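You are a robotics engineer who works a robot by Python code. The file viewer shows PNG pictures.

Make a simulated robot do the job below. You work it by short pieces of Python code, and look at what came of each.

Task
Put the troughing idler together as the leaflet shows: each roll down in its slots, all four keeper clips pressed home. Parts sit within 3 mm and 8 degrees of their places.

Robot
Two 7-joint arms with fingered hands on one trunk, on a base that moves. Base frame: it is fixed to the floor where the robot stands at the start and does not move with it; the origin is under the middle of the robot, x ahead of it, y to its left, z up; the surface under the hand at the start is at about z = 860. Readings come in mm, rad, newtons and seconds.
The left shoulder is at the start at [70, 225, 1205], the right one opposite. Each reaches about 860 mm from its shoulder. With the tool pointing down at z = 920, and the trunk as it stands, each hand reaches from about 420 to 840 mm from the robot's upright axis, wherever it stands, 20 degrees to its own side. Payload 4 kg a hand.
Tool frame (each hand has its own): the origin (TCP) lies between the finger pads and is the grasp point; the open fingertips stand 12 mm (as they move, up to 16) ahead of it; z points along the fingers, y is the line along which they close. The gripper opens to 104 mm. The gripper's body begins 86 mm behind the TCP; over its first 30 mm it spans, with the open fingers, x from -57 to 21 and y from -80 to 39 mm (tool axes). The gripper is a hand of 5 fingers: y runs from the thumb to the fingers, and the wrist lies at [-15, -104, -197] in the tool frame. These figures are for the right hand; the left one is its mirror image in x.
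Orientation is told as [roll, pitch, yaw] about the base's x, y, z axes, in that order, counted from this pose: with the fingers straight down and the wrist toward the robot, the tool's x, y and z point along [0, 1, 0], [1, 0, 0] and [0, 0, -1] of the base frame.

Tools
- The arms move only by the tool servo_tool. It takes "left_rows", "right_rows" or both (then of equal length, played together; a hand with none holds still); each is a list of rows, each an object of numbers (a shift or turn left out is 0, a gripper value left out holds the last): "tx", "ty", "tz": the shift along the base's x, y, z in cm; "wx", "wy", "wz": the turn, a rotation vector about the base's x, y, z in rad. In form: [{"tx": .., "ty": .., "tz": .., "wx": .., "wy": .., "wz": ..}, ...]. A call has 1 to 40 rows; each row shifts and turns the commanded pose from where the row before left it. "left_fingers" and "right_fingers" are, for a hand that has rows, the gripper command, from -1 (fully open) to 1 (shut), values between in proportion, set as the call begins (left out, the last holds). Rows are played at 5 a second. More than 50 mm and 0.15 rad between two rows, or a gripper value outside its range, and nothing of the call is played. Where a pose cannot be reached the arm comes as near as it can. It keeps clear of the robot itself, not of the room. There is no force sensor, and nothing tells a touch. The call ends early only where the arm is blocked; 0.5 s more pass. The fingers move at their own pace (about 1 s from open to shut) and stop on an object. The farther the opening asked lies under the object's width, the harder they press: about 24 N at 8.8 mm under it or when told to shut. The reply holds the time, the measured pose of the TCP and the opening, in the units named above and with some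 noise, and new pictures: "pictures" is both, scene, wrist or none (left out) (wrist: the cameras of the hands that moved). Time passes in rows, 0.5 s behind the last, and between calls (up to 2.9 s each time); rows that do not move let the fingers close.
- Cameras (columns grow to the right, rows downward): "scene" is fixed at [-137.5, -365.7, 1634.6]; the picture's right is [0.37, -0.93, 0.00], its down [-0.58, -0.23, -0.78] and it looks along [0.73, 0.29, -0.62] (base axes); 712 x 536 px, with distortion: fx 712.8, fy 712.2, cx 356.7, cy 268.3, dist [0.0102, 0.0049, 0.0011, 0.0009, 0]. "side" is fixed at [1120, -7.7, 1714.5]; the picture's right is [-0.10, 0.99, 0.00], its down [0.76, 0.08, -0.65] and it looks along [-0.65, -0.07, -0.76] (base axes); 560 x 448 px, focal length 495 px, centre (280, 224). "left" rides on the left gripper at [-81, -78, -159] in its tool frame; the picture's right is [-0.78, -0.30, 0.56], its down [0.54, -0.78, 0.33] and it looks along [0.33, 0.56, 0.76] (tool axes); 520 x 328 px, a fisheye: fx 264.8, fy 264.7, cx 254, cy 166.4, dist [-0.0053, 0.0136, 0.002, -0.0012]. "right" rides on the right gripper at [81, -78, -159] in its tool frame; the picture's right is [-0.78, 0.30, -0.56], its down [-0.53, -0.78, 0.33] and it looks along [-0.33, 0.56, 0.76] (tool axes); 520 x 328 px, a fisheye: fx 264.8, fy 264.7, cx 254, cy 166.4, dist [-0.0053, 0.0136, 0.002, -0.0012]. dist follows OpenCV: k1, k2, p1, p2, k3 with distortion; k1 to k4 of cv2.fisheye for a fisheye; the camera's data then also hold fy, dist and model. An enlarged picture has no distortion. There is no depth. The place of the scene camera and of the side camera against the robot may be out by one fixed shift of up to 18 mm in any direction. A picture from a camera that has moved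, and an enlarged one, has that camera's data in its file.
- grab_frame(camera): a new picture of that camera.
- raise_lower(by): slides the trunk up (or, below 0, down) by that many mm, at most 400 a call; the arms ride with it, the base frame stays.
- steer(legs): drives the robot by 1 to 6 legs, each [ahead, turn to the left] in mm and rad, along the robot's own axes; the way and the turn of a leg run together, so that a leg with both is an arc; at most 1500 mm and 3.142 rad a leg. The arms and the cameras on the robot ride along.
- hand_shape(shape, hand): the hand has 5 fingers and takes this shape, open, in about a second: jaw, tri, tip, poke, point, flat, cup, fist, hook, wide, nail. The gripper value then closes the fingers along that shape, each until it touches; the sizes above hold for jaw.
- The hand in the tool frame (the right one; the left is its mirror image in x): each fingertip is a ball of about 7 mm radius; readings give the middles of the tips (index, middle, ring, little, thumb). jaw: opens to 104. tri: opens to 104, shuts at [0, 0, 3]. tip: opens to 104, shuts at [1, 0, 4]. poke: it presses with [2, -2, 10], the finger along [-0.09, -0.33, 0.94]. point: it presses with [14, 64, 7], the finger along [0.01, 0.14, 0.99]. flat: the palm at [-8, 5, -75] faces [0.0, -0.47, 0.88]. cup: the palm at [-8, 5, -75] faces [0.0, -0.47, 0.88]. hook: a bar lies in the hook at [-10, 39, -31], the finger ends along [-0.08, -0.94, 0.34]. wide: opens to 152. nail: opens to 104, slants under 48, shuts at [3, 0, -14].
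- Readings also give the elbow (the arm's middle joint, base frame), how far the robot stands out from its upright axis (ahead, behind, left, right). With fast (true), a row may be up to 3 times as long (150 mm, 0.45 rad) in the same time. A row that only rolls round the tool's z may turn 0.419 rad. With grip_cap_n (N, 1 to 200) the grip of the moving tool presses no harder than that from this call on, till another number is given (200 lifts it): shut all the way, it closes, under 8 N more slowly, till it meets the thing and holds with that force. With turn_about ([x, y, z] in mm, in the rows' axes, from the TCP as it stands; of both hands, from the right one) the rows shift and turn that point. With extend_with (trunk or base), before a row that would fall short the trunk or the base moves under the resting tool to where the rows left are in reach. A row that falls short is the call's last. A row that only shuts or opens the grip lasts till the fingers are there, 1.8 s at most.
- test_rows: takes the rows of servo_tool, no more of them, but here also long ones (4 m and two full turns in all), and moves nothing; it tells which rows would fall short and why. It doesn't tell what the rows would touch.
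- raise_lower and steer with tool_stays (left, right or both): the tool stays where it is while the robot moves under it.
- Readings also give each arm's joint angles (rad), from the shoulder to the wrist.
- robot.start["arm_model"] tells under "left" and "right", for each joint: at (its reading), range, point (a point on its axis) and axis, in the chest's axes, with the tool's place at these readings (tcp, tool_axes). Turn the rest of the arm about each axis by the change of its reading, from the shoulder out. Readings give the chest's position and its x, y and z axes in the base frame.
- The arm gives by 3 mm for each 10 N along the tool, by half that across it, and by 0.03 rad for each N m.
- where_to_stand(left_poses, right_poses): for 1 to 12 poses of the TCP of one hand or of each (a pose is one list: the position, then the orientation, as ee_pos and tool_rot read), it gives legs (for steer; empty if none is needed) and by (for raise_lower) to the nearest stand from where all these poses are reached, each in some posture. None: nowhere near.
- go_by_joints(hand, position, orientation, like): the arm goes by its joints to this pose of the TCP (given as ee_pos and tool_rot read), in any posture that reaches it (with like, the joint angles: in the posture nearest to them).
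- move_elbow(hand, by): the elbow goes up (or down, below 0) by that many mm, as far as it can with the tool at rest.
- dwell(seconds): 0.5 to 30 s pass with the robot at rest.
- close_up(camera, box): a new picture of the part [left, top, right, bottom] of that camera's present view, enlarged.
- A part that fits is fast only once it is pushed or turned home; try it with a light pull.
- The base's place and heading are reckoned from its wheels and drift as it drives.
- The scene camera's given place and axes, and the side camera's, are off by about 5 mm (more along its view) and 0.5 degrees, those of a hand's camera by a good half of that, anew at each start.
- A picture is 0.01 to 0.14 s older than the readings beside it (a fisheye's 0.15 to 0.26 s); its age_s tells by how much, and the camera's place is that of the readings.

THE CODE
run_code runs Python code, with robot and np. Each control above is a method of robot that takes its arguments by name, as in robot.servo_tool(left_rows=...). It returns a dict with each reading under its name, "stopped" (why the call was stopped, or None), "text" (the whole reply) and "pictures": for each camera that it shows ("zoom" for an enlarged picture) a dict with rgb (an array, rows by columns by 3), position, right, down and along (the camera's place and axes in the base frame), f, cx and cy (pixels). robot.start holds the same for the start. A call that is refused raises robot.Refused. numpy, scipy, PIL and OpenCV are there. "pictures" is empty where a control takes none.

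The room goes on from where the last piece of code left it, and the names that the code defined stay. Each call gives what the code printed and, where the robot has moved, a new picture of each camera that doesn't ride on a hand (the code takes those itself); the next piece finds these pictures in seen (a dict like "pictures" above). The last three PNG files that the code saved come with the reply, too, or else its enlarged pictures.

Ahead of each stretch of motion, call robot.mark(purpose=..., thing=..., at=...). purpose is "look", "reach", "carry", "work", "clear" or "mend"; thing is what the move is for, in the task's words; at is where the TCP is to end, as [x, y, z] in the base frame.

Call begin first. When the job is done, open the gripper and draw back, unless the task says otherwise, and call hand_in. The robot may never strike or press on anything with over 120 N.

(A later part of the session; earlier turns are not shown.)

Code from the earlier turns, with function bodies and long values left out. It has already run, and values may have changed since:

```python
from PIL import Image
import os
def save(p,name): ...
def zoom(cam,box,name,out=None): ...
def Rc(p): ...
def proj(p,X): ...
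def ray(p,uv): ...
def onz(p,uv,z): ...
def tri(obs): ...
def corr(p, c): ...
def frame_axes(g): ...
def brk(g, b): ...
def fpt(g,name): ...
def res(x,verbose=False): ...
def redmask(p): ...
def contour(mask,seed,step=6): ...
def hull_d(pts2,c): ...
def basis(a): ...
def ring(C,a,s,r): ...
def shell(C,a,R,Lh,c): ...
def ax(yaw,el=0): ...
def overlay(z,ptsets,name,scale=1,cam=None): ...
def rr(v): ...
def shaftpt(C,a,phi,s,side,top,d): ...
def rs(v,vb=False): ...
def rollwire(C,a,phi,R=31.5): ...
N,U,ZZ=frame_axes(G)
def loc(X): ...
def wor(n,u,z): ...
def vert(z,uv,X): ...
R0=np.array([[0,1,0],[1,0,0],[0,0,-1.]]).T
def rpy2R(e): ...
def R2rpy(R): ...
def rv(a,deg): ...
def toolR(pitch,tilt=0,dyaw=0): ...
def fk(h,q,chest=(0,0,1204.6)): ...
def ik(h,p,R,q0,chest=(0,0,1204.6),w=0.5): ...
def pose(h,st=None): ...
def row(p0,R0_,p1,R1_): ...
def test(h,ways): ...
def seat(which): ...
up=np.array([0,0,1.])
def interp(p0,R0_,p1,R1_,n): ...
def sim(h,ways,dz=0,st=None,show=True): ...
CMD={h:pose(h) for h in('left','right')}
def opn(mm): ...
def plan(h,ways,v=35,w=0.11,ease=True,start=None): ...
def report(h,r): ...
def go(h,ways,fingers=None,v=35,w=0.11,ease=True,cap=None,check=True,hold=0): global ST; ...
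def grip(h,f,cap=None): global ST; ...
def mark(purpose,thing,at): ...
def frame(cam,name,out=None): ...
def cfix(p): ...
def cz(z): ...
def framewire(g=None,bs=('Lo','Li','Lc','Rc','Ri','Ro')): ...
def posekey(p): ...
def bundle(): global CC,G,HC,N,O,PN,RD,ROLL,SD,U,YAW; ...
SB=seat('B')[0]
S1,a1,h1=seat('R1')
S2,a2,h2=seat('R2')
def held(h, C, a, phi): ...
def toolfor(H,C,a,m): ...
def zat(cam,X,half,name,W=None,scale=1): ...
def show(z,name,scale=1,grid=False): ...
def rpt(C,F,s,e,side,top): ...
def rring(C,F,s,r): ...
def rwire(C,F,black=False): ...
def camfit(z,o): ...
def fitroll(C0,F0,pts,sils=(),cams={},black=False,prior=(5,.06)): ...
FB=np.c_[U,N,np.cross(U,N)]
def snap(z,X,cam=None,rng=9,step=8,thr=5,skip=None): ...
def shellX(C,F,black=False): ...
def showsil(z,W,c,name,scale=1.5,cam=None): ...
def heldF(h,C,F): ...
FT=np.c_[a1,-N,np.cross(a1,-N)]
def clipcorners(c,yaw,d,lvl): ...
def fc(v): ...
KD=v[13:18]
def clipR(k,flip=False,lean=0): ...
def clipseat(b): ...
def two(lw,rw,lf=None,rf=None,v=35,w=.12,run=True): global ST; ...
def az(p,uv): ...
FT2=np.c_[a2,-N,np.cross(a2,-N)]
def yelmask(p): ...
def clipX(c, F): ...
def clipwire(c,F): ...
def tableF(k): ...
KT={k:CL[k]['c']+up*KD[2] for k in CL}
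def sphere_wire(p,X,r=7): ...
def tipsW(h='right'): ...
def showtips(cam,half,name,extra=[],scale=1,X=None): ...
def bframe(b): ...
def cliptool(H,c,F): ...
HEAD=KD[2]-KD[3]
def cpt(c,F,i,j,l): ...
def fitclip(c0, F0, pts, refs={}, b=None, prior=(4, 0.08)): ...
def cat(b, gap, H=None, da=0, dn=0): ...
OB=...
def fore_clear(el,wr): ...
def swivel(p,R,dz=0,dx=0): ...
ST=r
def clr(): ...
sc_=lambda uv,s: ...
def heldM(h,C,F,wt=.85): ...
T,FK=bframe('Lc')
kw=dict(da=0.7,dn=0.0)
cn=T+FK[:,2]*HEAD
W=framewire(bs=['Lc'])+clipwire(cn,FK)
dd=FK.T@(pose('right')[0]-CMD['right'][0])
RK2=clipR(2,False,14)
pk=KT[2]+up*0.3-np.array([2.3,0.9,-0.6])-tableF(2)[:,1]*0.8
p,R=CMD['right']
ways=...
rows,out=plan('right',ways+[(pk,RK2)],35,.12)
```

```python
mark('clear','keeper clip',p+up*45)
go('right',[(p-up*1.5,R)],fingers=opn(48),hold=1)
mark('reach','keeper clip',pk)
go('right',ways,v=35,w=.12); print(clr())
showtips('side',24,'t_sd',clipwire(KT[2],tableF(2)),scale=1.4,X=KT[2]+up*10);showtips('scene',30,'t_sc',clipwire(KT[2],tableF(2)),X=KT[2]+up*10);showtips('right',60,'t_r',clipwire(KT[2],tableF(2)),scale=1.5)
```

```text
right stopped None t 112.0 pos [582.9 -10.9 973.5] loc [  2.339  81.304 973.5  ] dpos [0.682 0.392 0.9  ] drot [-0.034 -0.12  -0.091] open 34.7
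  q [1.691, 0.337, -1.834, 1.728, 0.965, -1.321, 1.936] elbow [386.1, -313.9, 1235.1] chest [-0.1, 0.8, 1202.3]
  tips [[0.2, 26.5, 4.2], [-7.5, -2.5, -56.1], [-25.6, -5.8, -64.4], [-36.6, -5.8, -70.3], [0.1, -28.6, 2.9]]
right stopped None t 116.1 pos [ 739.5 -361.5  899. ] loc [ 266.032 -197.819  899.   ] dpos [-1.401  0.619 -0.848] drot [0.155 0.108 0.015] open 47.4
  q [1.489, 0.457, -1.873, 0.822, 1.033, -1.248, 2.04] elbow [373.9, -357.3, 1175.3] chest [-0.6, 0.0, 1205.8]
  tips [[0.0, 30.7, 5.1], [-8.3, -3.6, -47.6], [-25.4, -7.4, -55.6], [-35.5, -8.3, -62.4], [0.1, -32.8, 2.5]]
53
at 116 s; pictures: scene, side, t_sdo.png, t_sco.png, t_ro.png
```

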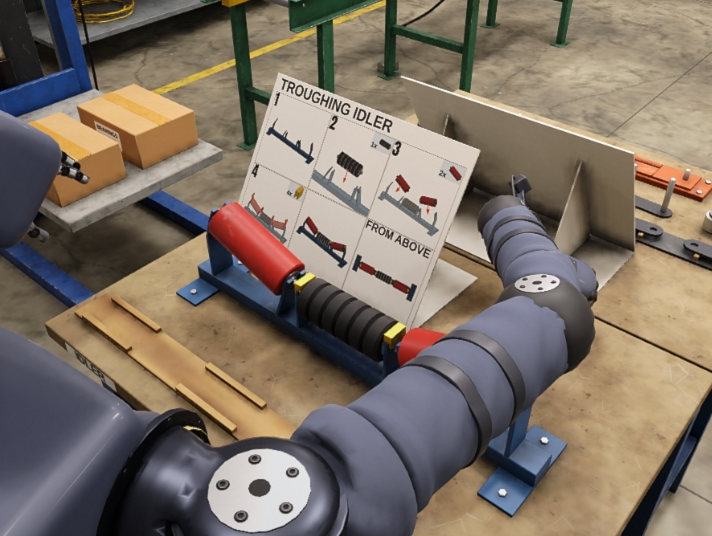

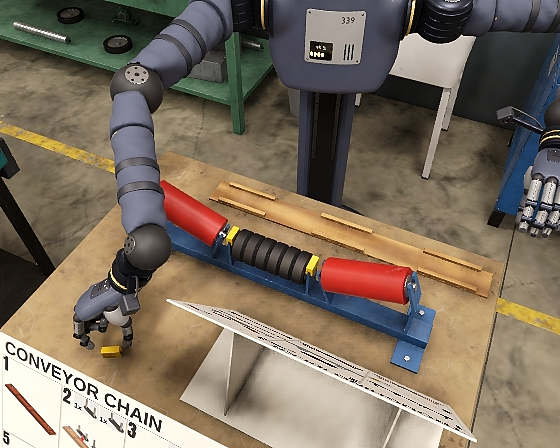

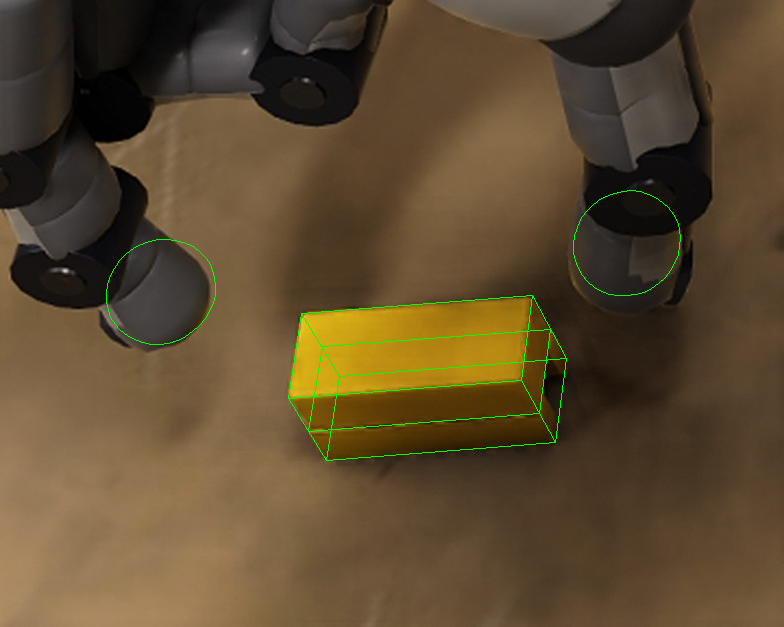

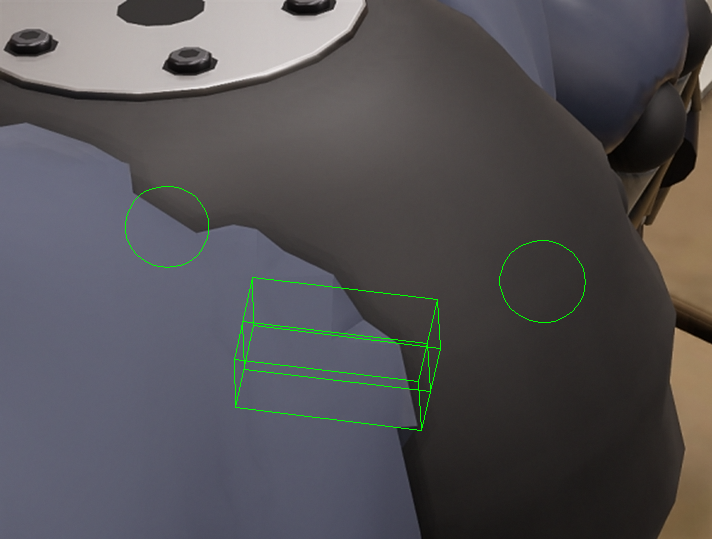

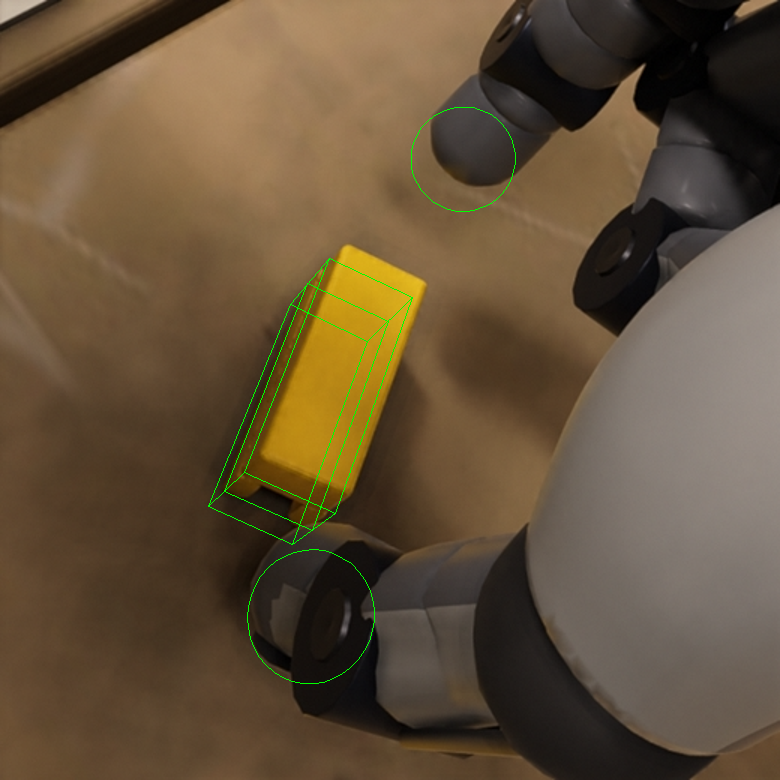

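```python
pk=pk+tableF(2)[:,1]*1.8
go('right',[(pk,RK2)],v=8,ease=False); print(clr())
grip('right',1)
showtips('side',20,'t_sd',clipwire(KT[2],tableF(2)),scale=1.4,X=KT[2]+up*5);showtips('right',55,'t_r',clipwire(KT[2],tableF(2)),scale=1.5)
HK=(np.array([1.8,-1.2,0.3]),RK2.T@tableF(2))
T,FK=bframe('Lo'); pt,Rt=cat('Lo',8,da=2)
p,R=CMD['right']
ways=[(p+up*60-N*15,R),(wor(150,-160,1020),rv([0,0,1],-58)@rv([1,0,0],14)@R0),(wor(35,-20,1060),toolR(0,20,-12)),(wor(5,160,1090),toolR(0,30,-2)),(pt+FK[:,2]*32,Rt),(pt,Rt)]
rows,out=plan('right',ways,40,.13); print(len(rows),robot.test_rows(right_rows=rows)['text'])
for p_,R_ in out[::2]: print(loc(p_).round(),'cam',loc(p_+R_@[81,-78,-159]).round(),'clipclear',np.linalg.norm(OB-(p_+R_@[0,0,15]),axis=1).min().round(),'knuck',min(np.linalg.norm(OB-(p_+R_@k),axis=1).min().round() for k in([-10,28,-33],[-27,24,-40],[-42,18,-47],[-55,0,-90])),swivel(p_,R_)[1][1:3])
```

```text
right stopped None t 117.0 pos [ 741.1 -360.   879.1] loc [ 267.046 -195.874  879.1  ] dpos [-1.57   1.787 -0.748] drot [0.155 0.108 0.13 ] open 47.4
  q [1.447, 0.431, -1.868, 0.766, 1.023, -1.215, 2.039] elbow [374.7, -345.9, 1164.4] chest [-0.4, 0.2, 1205.8]
  tips [[0.0, 30.7, 5.1], [-8.3, -3.6, -47.6], [-25.4, -7.4, -55.6], [-35.5, -8.3, -62.4], [0.1, -32.8, 2.5]]
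41
right stopped None t 118.5 pos [ 740.9 -360.2  879. ] loc [ 266.924 -196.129  879.   ] dpos [-1.77   1.587 -0.848] drot [0.155 0.108 0.015] open 19.5
  q [1.447, 0.429, -1.868, 0.764, 1.023, -1.215, 2.039] elbow [375.2, -343.5, 1161.4] chest [-0.5, 0.1, 1205.8]
  tips [[0.1, 15.6, 4.3], [-8.2, -2.9, -53.6], [-24.8, -6.3, -60.9], [-36.4, -5.9, -67.8], [-0.5, -23.4, 3.2]]
19 every row is in reach
right fingertips at the last pose, as now bent (base frame): [[652.0, 144.0, 1049.0], [621.0, 114.0, 1091.0], [611.0, 98.0, 1088.0], [607.0, 86.0, 1087.0], [614.0, 156.0, 1049.0]]
[ 267. -197.  895.] cam [ 263. -110. 1069.] clipclear 256.0 knuck 172.0 [(0, 1141, 33), (15, 1168, 48)]
[ 244. -196.  955.] cam [ 238. -108. 1129.] clipclear 219.0 knuck 150.0 [(0, 1172, 73), (15, 1209, 93)]
[ 178. -175. 1005.] cam [ 152.  -92. 1179.] clipclear 150.0 knuck 115.0 [(0, 1198, 111), (15, 1251, 132)]
[ 121. -136. 1032.] cam [  76.  -63. 1206.] clipclear 102.0 knuck 103.0 [(0, 1212, 135), (15, 1272, 158)]
[  66.  -76. 1049.] cam [   3.  -22. 1225.] clipclear 81.0 knuck 98.0 [(0, 1219, 152), (15, 1284, 180)]
[  31.   -7. 1063.] cam [ -42.   28. 1240.] clipclear 78.0 knuck 119.0 [(0, 1224, 158), (15, 1289, 197)]
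[  15.   69. 1080.] cam [ -62.   84. 1258.] clipclear 87.0 knuck 131.0 [(0, 1230, 156), (15, 1292, 207)]
[   6.  148. 1090.] cam [ -72.  144. 1268.] clipclear 69.0 knuck 119.0 [(0, 1230, 150), (15, 1288, 207)]
[   1.  230. 1084.] cam [ -77.  209. 1261.] clipclear 36.0 knuck 83.0 [(0, 1222, 154), (15, 1273, 203)]
[   1.  248. 1051.] cam [ -77.  227. 1229.] clipclear 12.0 knuck 49.0 [(0, 1205, 146), (15, 1254, 183)]
at 118 s; pictures: scene, side, t_sdo.png, t_ro.png
```

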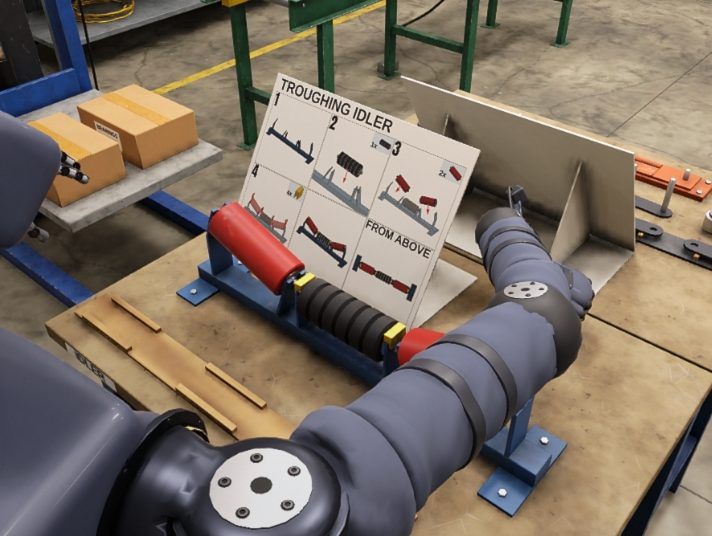

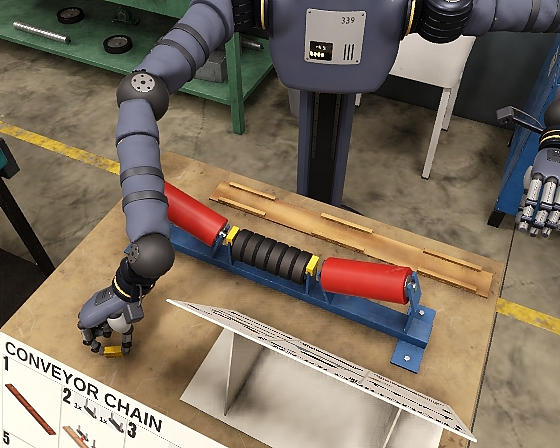

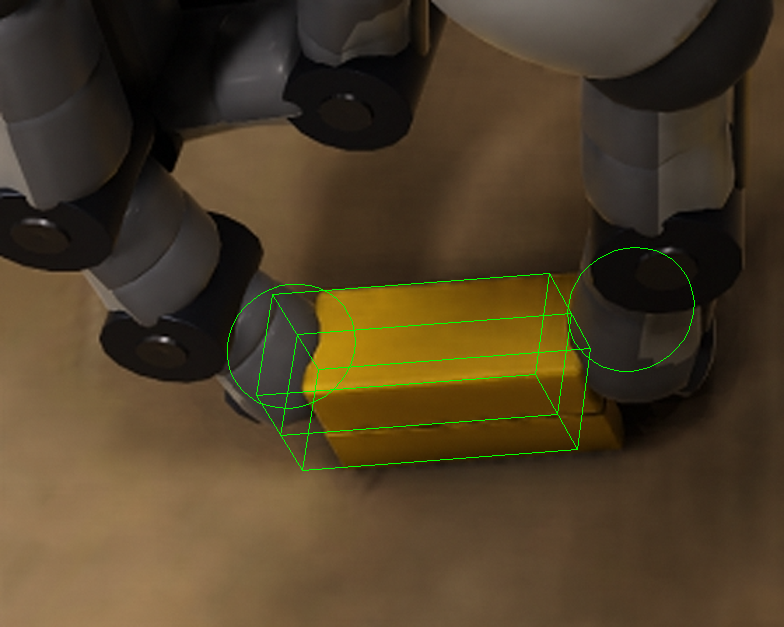

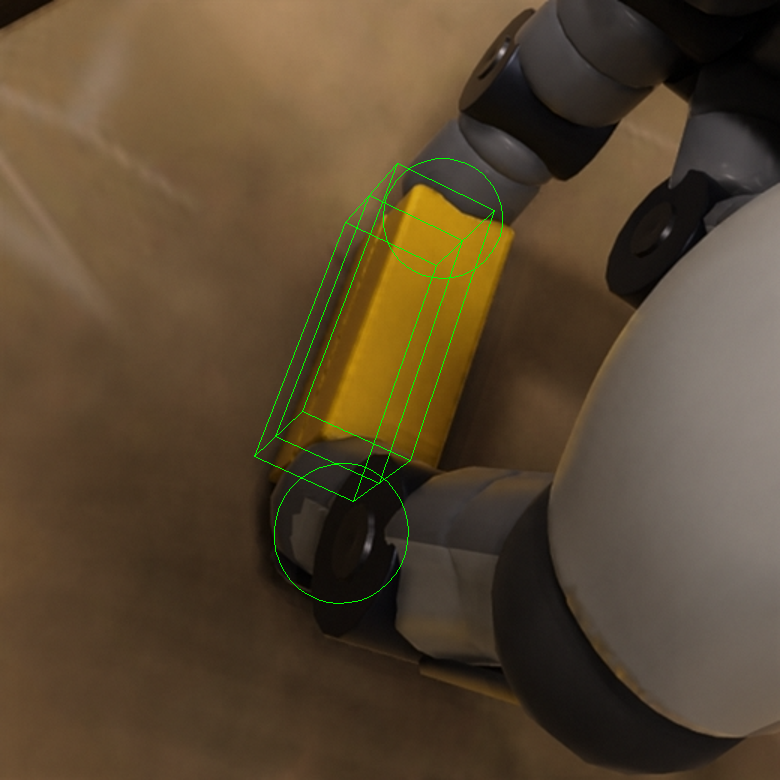

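```python
mark('carry','keeper clip',pt)
go('right',ways,v=40,w=.13)
cn=T+FK[:,2]*(KD[2]+8)+FK[:,1]*2
zat('scene',T+FK[:,2]*12,19,'c_sc');zat('side',T+FK[:,2]*12,17,'c_sd');zat('right',T+FK[:,2]*12,42,'c_r')
```

```text
right stopped None t 122.9 pos [ 635.8  145.4 1052. ] loc [   0.597  246.305 1052.   ] dpos [-1.263 -1.781  0.546] drot [-0.381  0.073 -0.12 ] open 18.8
  q [1.662, 0.072, -1.688, 1.398, 0.885, -1.101, 2.091] elbow [399.6, -229.1, 1235.7] chest [0.2, 0.1, 1206.6]
  tips [[0.5, 17.2, 4.0], [-9.0, -2.4, -59.5], [-26.8, -5.6, -65.9], [-36.7, -4.6, -71.4], [-0.1, -23.3, 2.7]]
at 123 s; pictures: scene, side, c_sc.png, c_sd.png, c_r.png
```

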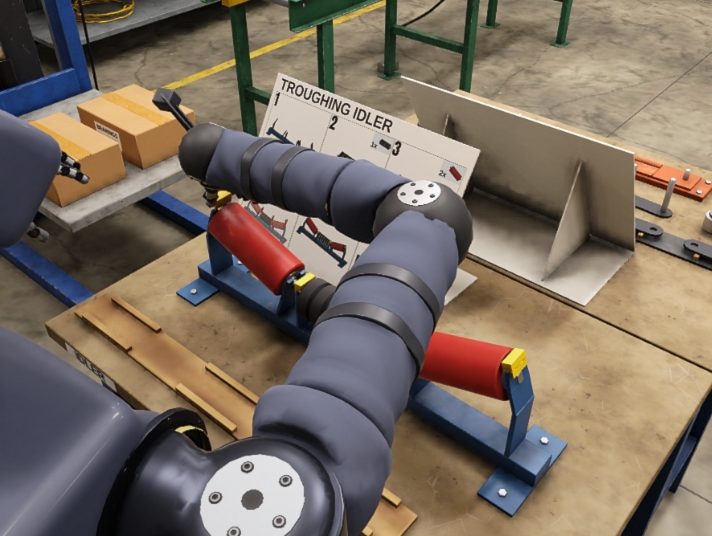

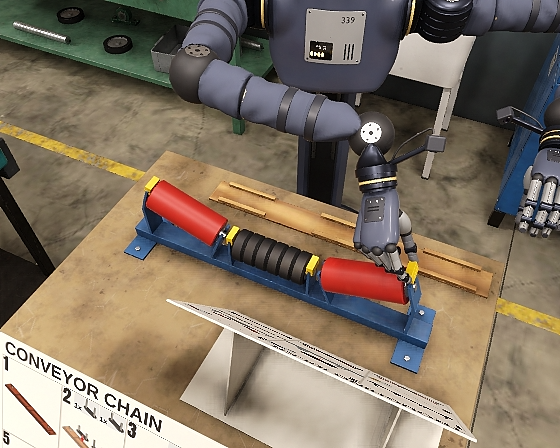

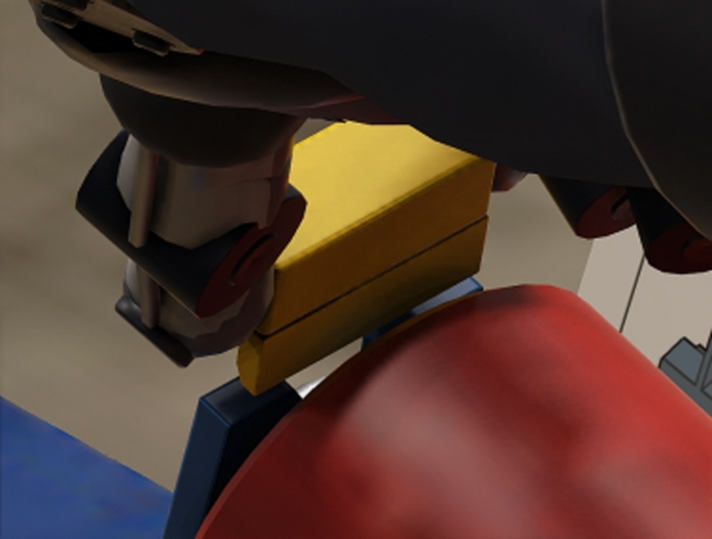

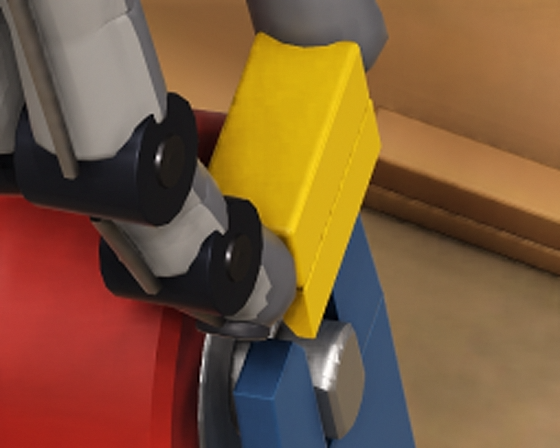

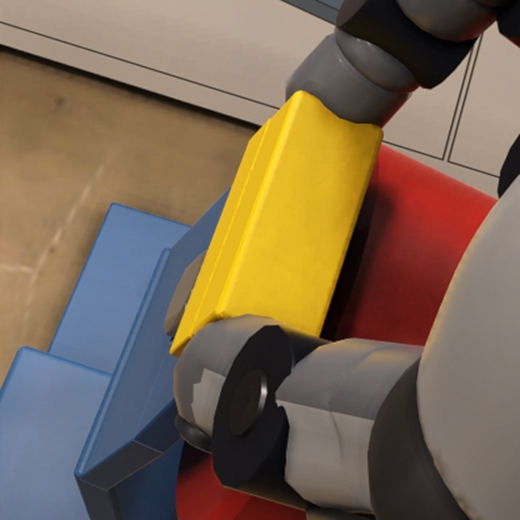

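```python
zat('left',T+FK[:,2]*12,24,'c_l')
```

```text
at 123 s; pictures: c_l.png
```

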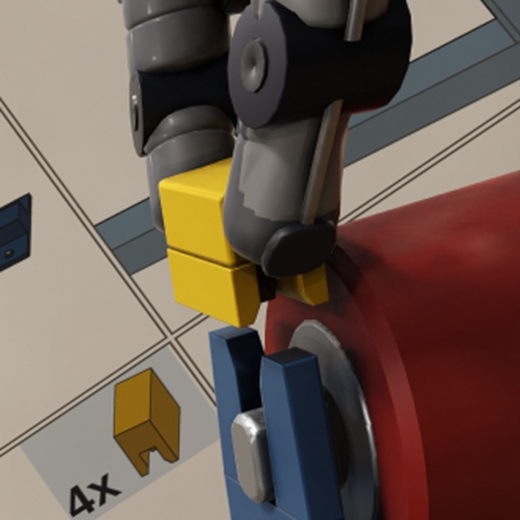

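```python
pts=[('c_sc',-1,-1,'t',(277,268)),('c_sc',-1,-1,'m',(264,337)),('c_sc',-1,-1,'b',(254,397)),('c_sc',1,-1,'m',(488,215)),('c_sc',1,-1,'b',(479,272)),
('c_sd',-1,1,'t',(358,42)),('c_sd',-1,1,'m',(371,99)),('c_sd',-1,1,'b',(381,146)),('c_sd',1,1,'t',(291,233)),('c_sd',1,1,'m',(304,289)),('c_sd',1,1,'b',(316,337)),('c_sd',-1,-1,'t',(259,32)),
('c_r',1,1,'t',(301,89)),('c_r',1,1,'m',(274,116)),('c_r',1,1,'b',(250,141)),('c_r',-1,1,'b',(170,352)),('c_r',-1,1,'t',(218,311)),('c_r',1,-1,'t',(383,128)),
('c_l',1,1,'t',(159,181)),('c_l',1,1,'m',(168,249)),('c_l',1,1,'b',(176,302)),('c_l',-1,1,'m',(234,266)),('c_l',-1,1,'b',(241,328)),('c_l',-1,-1,'b',(329,301))]
cm,Fc,cs=fitclip(cn,FK,pts,{'c_l':dict(Lo_f_to_l=(209,333),Lo_f_to_r=(239,325),Lo_n_to_l=(280,367),Lo_n_to_r=(315,356))},'Lo')
print(FK.T@(pose('right')[0]-CMD['right'][0]), FK.T@(fk('right',ST['right_joint angles'],ST['chest position'])[0]-CMD['right'][0]))
HK=heldM('right',cm,Fc,.6); print(HK[0])
```

```text
big c_sc -1 -1 t [-0.4  2.3]
cost 9.3 74 shift(n,a,h) [-2.098 -0.918 -0.165] turn(n,a,h) [0.332 0.176 0.294] camoff [-0.229  0.958  0.071]
 leg-bottom line vs bracket tips (n,a,h): [array([-17.986,   1.113,   7.884]), array([13.671,  1.276,  7.788])]  top [-2.098  1.082 27.17 ]
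[-0.603 -1.786  1.229] [-0.832 -1.577  1.472]
[ 1.487 -2.893  1.157]
at 123 s; pictures: none, as the robot has not moved
```

```python
mark('carry','keeper clip',cat('Lo',1.5)[0])
go('right',[cat('Lo',4.5),cat('Lo',1.3)],v=2,w=.025,ease=False)
cn=T+FK[:,2]*(KD[2]+1.5)
zat('scene',T+FK[:,2]*8,18,'c_sc');zat('side',T+FK[:,2]*8,15,'c_sd');zat('left',T+FK[:,2]*8,20,'c_l')
```

```text
right stopped None t 123.9 pos [ 636.7  146.3 1046.5] loc [   1.149  247.452 1046.5  ] dpos [-2.007 -0.488  1.127] drot [-0.046  0.025  0.216] open 18.8
  q [1.649, 0.066, -1.693, 1.388, 0.873, -1.094, 2.094] elbow [400.8, -225.1, 1231.5] chest [0.5, 0.3, 1206.6]
  tips [[0.5, 17.2, 4.0], [-9.0, -2.4, -59.5], [-26.8, -5.6, -65.9], [-36.7, -4.6, -71.4], [-0.1, -23.3, 2.7]]
at 124 s; pictures: scene, side, c_sc.png, c_sd.png, c_l.png
```

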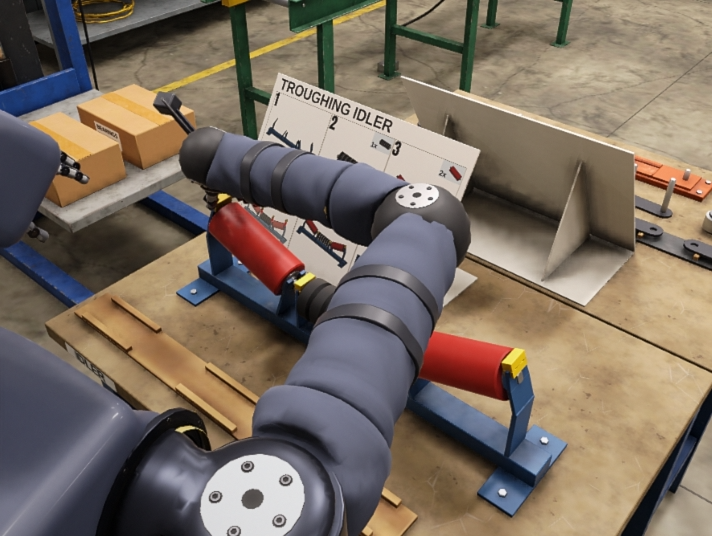

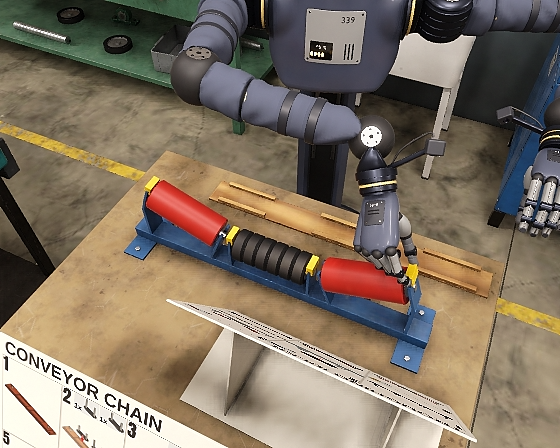

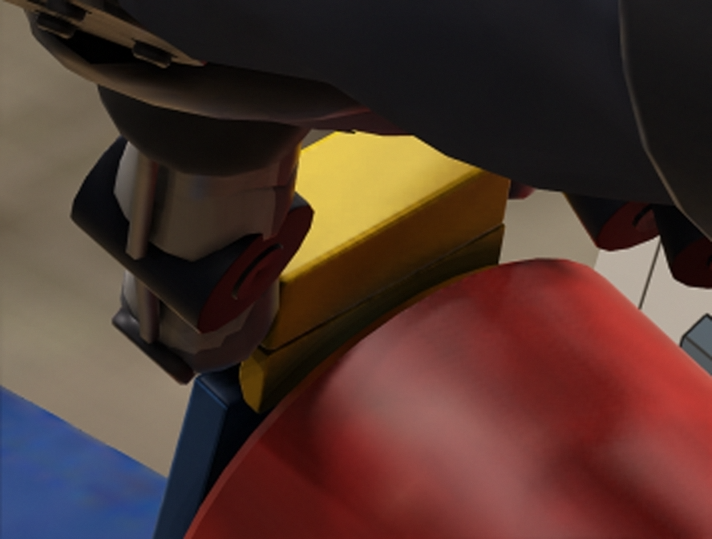

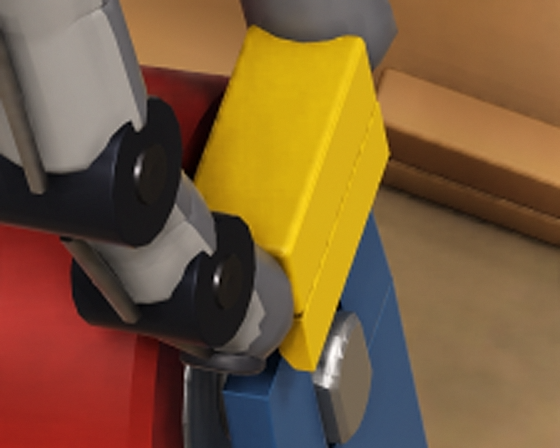

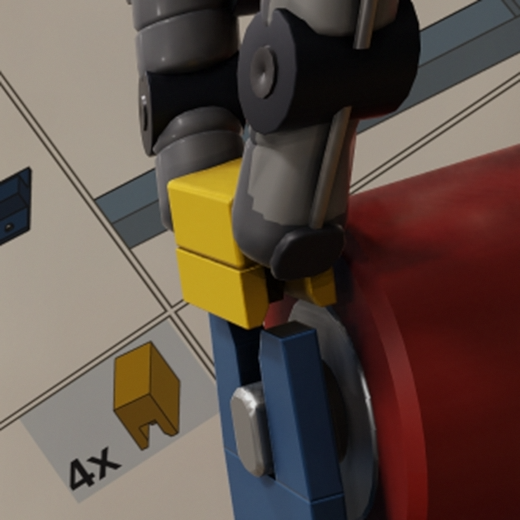

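```python
pts=[('c_sc',-1,-1,'t',(282,281)),('c_sc',-1,-1,'m',(269,352)),('c_sc',-1,-1,'b',(259,415)),('c_sc',1,-1,'m',(504,225)),
('c_sd',-1,1,'t',(362,38)),('c_sd',-1,1,'m',(377,102)),('c_sd',-1,1,'b',(389,156)),('c_sd',1,1,'t',(286,254)),('c_sd',1,1,'m',(301,318)),('c_sd',1,1,'b',(314,372)),('c_sd',-1,-1,'t',(250,26)),
('c_l',1,1,'t',(167,181)),('c_l',1,1,'m',(176,248)),('c_l',1,1,'b',(185,302)),('c_l',-1,1,'m',(241,271)),('c_l',-1,1,'b',(249,331)),('c_l',-1,-1,'b',(336,303))]
cm,Fc,cs=fitclip(cn,FK,pts,{'c_l':dict(Lo_n_to_l=(280,341),Lo_n_to_r=(315,330),Lo_n_sh_l=(311,502),Lo_n_sh_r=(343,495))},'Lo')
print(FK.T@(pose('right')[0]-CMD['right'][0]), FK.T@(fk('right',ST['right_joint angles'],ST['chest position'])[0]-CMD['right'][0]))
```

```text
cost 10.8 54 shift(n,a,h) [-0.888  0.363  0.555] turn(n,a,h) [ 0.219  0.114 -0.07 ] camoff [ 1.236 -0.114 -0.3  ]
 leg-bottom line vs bracket tips (n,a,h): [array([-16.755,   0.456,   2.086]), array([14.903,  0.418,  2.023])]  top [-0.888  0.363 21.389]
[-1.733 -0.671  1.443] [-1.549 -0.298 -0.057]
at 124 s; pictures: none, as the robot has not moved
```

```python
mark('work','keeper clip',cat('Lo',-9)[0])
kw=dict(da=-0.5,dn=0.4)
go('right',[cat('Lo',0.3,**kw),cat('Lo',-3.8,**kw)],v=1.2,ease=False)
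cn=T+FK[:,2]*(KD[2]-2.8); W=framewire(bs=['Lo'])+clipwire(cn,FK)
print(FK.T@(pose('right')[0]-CMD['right'][0]))
zat('scene',T+FK[:,2]*4,18,'c_sc',W);zat('side',T+FK[:,2]*4,15,'c_sd',W);zat('left',T+FK[:,2]*4,20,'c_l')
```

```text
right stopped None t 125.3 pos [ 638.4  147.7 1040.5] loc [   2.291  249.335 1040.5  ] dpos [-1.105 -0.155  0.091] drot [-0.046  0.025  0.216] open 18.8
  q [1.639, 0.063, -1.696, 1.381, 0.864, -1.089, 2.098] elbow [400.5, -224.8, 1229.9] chest [0.4, 0.2, 1206.6]
  tips [[0.5, 17.2, 4.0], [-9.0, -2.4, -59.5], [-26.8, -5.6, -65.9], [-36.7, -4.6, -71.4], [-0.1, -23.3, 2.7]]
[-0.991 -0.449  0.26 ]
at 125 s; pictures: scene, side, c_sco.png, c_sdo.png, c_l.png
```

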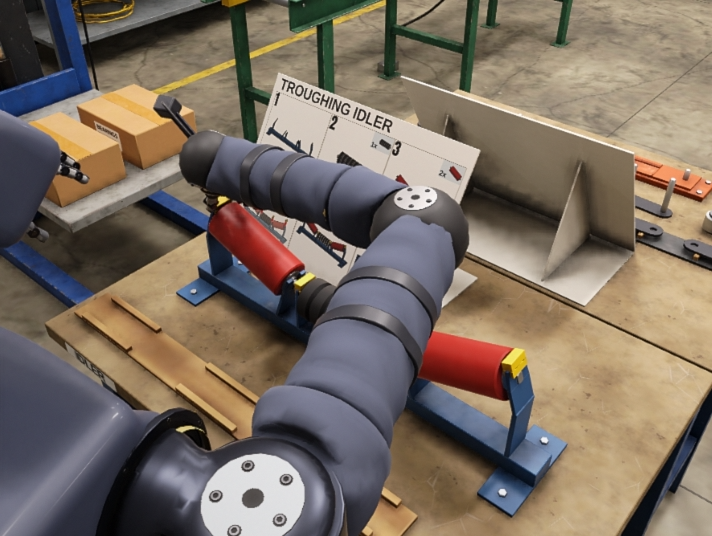

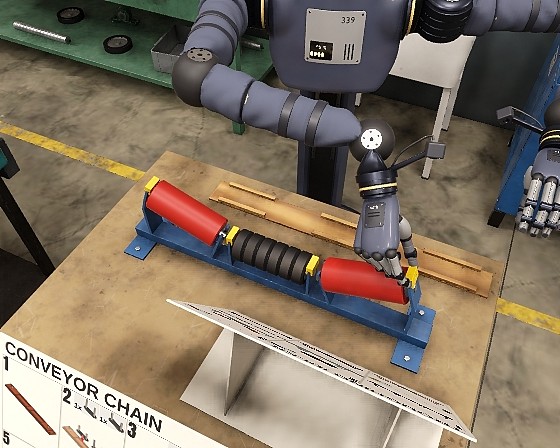

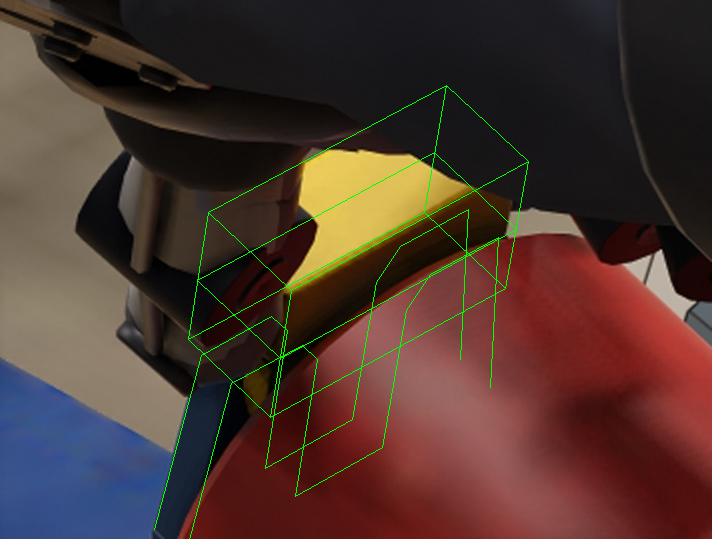

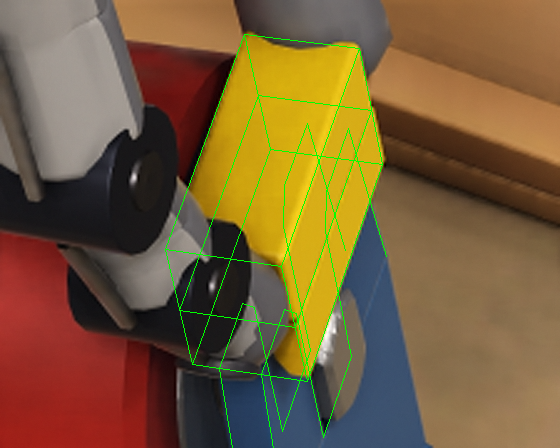

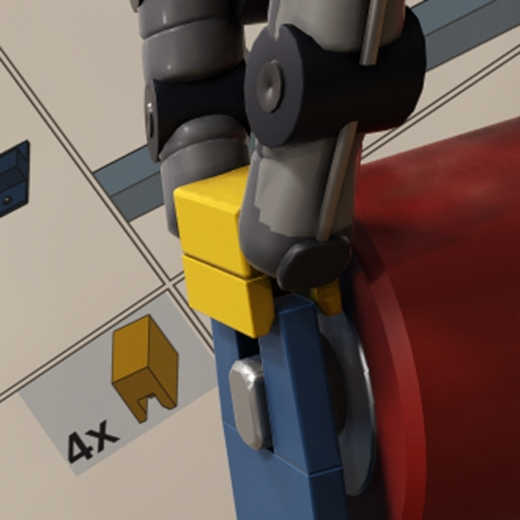

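```python
go('right',[cat('Lo',-17.5,**kw)],v=2.2,ease=False)
cn=T+FK[:,2]*HEAD; W=framewire(bs=['Lo'])+clipwire(cn,FK)
dd=FK.T@(pose('right')[0]-CMD['right'][0]); print(dd)
zat('scene',T+FK[:,2]*2,18,'c_sc',W);zat('side',T+FK[:,2]*2,15,'c_sd',W);zat('left',T+FK[:,2]*2,20,'c_l')
```

```text
right stopped None t 126.8 pos [ 639.6  149.7 1035.5] loc [   2.762  251.619 1035.5  ] dpos [-1.45  -2.568  7.968] drot [ 0.401 -0.256  0.103] open 18.9
  q [1.642, 0.051, -1.719, 1.365, 0.862, -1.068, 2.114] elbow [400.2, -224.5, 1225.6] chest [-1.6, -0.5, 1205.0]
  tips [[0.5, 17.2, 4.0], [-9.0, -2.4, -59.5], [-26.8, -5.6, -65.9], [-36.7, -4.6, -71.4], [-0.1, -23.3, 2.7]]
[-0.52  -0.009  8.481]
at 127 s; pictures: scene, side, c_sco.png, c_sdo.png, c_l.png
```

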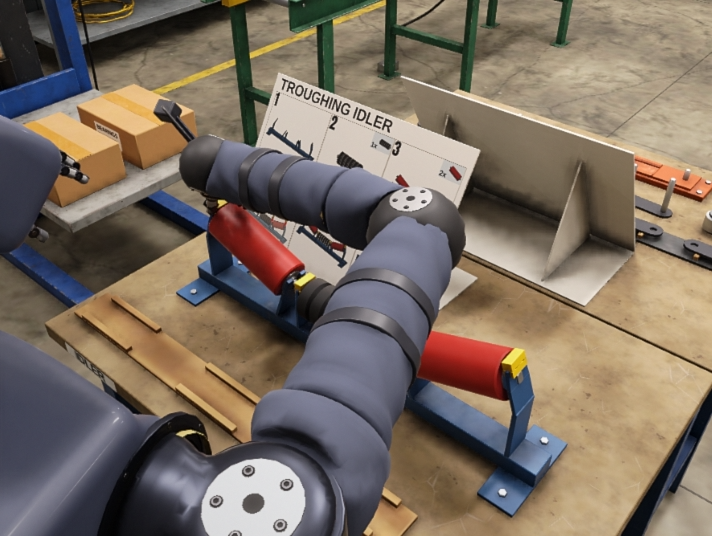

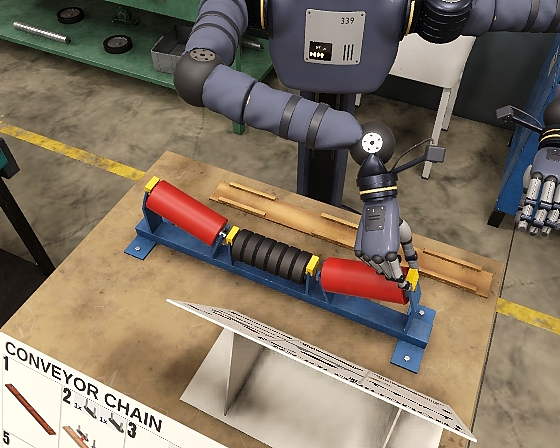

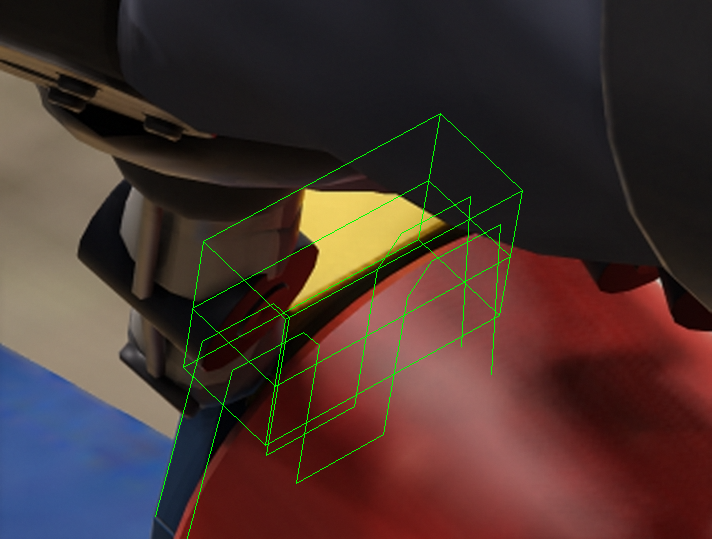

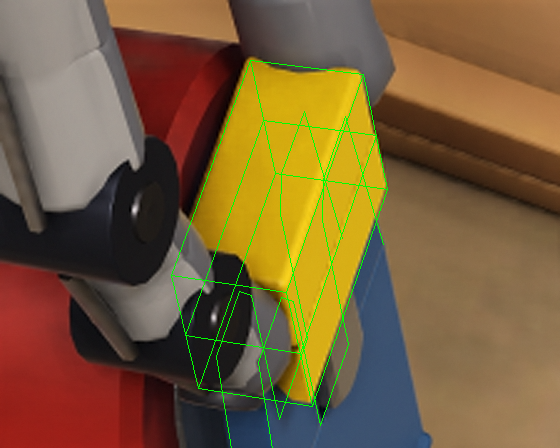

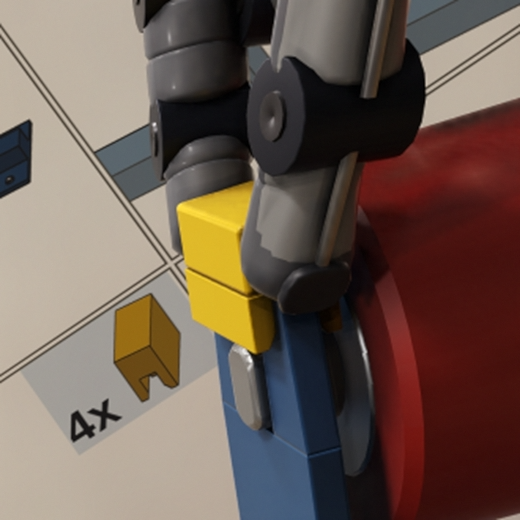

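```python
go('right',[cat('Lo',-17.5+dd[2]+2.3,**kw)],v=4,ease=False)
print(FK.T@(pose('right')[0]-CMD['right'][0]))
zat('side',T+FK[:,2]*2,15,'c_sd2',W);zat('left',T+FK[:,2]*2,20,'c_l2')
```

```text
right stopped None t 127.7 pos [ 638.6  148.6 1037.2] loc [   2.182  250.25  1037.2  ] dpos [-1.234 -0.195 -0.465] drot [-0.043  0.206  0.159] open 18.8
  q [1.648, 0.056, -1.712, 1.374, 0.873, -1.08, 2.105] elbow [400.5, -224.1, 1227.0] chest [0.4, 0.2, 1203.9]
  tips [[0.5, 17.2, 4.0], [-9.0, -2.4, -59.5], [-26.8, -5.6, -65.9], [-36.7, -4.6, -71.4], [-0.1, -23.3, 2.7]]
[-1.1   -0.715 -0.235]
at 128 s; pictures: scene, side, c_sd2o.png, c_l2.png
```

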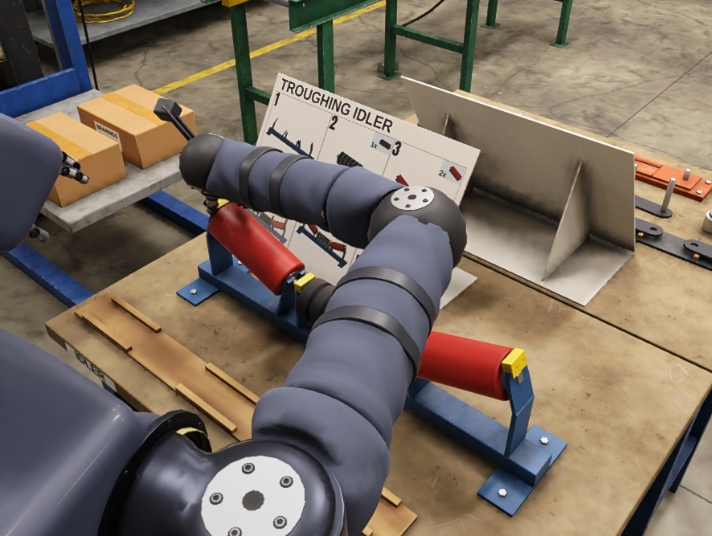

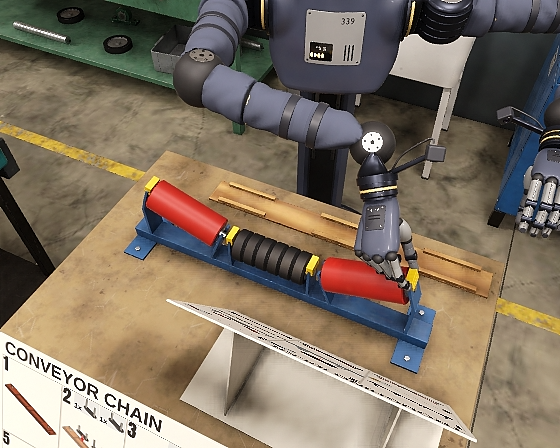

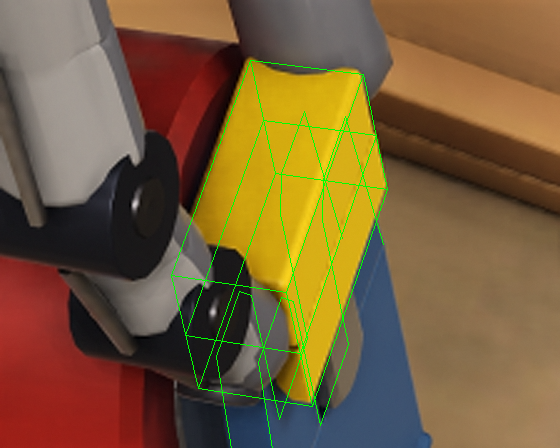

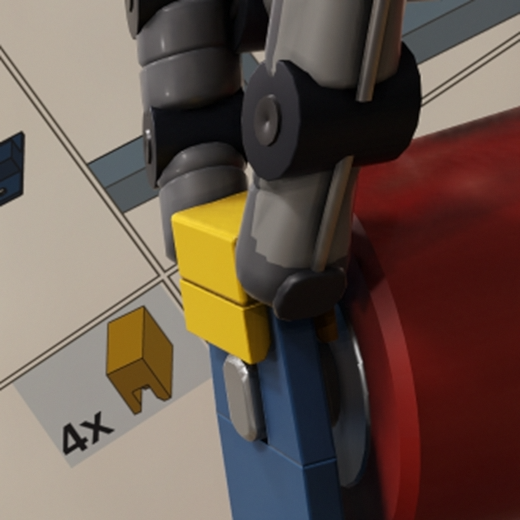

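```python
p,R=CMD['right']
end=wor(-70,90,1150)
mark('clear','keeper clip',end)
go('right',[(p-FK[:,2]*1.5,R)],fingers=opn(56),hold=2)
go('right',[(p+FK[:,2]*45,R),(end,toolR(-10,15))],fingers=-1,v=32)
W=framewire()+rwire(SB,FB,True)+rwire(S1,FT)+rwire(S2,FT2)
for b in('Lo','Lc','Rc','Ro'):
    T_,F_=bframe(b); W+=clipwire(T_+F_[:,2]*HEAD,F_)
ims=[]
for b in('Ro','Rc','Lc','Lo'):
    T_,F_=bframe(b); zat('side',T_-F_[:,2]*4,18,'f'+b); os.remove('f'+b+'.png'); ims.append(overlay('f'+b,clipwire(T_+F_[:,2]*HEAD,F_),None))
sheet=Image.new('RGB',(1120,896))
for i,im in enumerate(ims): sheet.paste(im,(560*(i%2),448*(i//2)))
sheet.save('clips.png')
zoom('side',[115,150,450,380],'fall'); overlay('fall',rwire(SB,FB,True)+rwire(S1,FT)+rwire(S2,FT2),'fall.png',2)
frame('left','fl'); show('fl','fl.png',2)
```

```text
right stopped None t 128.7 pos [ 638.   151.7 1036.8] loc [   0.591  252.978 1036.8  ] dpos [-2.003  2.422  0.545] drot [ 0.17  -0.051  0.331] open 50.4
  q [1.648, 0.054, -1.71, 1.374, 0.871, -1.08, 2.107] elbow [399.7, -223.3, 1229.1] chest [0.6, -1.5, 1204.9]
  tips [[0.0, 33.9, 3.6], [-8.5, -4.6, -53.6], [-24.9, -6.1, -61.6], [-37.0, -6.4, -68.0], [0.2, -35.4, 2.6]]
right stopped None t 131.0 pos [ 516.6   18.9 1150.8] loc [ -70.085   87.513 1150.8  ] dpos [-0.902 -2.32   0.8  ] drot [-0.047 -0.319 -0.072] open 93.6
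  q [2.019, 0.295, -1.66, 1.95, 1.14, -1.604, 2.1] elbow [359.2, -303.4, 1341.7] chest [0.9, -1.4, 1205.0]
  tips [[-0.3, 56.0, 3.3], [-10.0, -3.9, -47.8], [-24.3, -7.3, -55.6], [-36.4, -7.9, -61.6], [0.2, -58.8, 1.8]]
at 135 s; pictures: scene, side, clips.png, fall.png, fl.png
```

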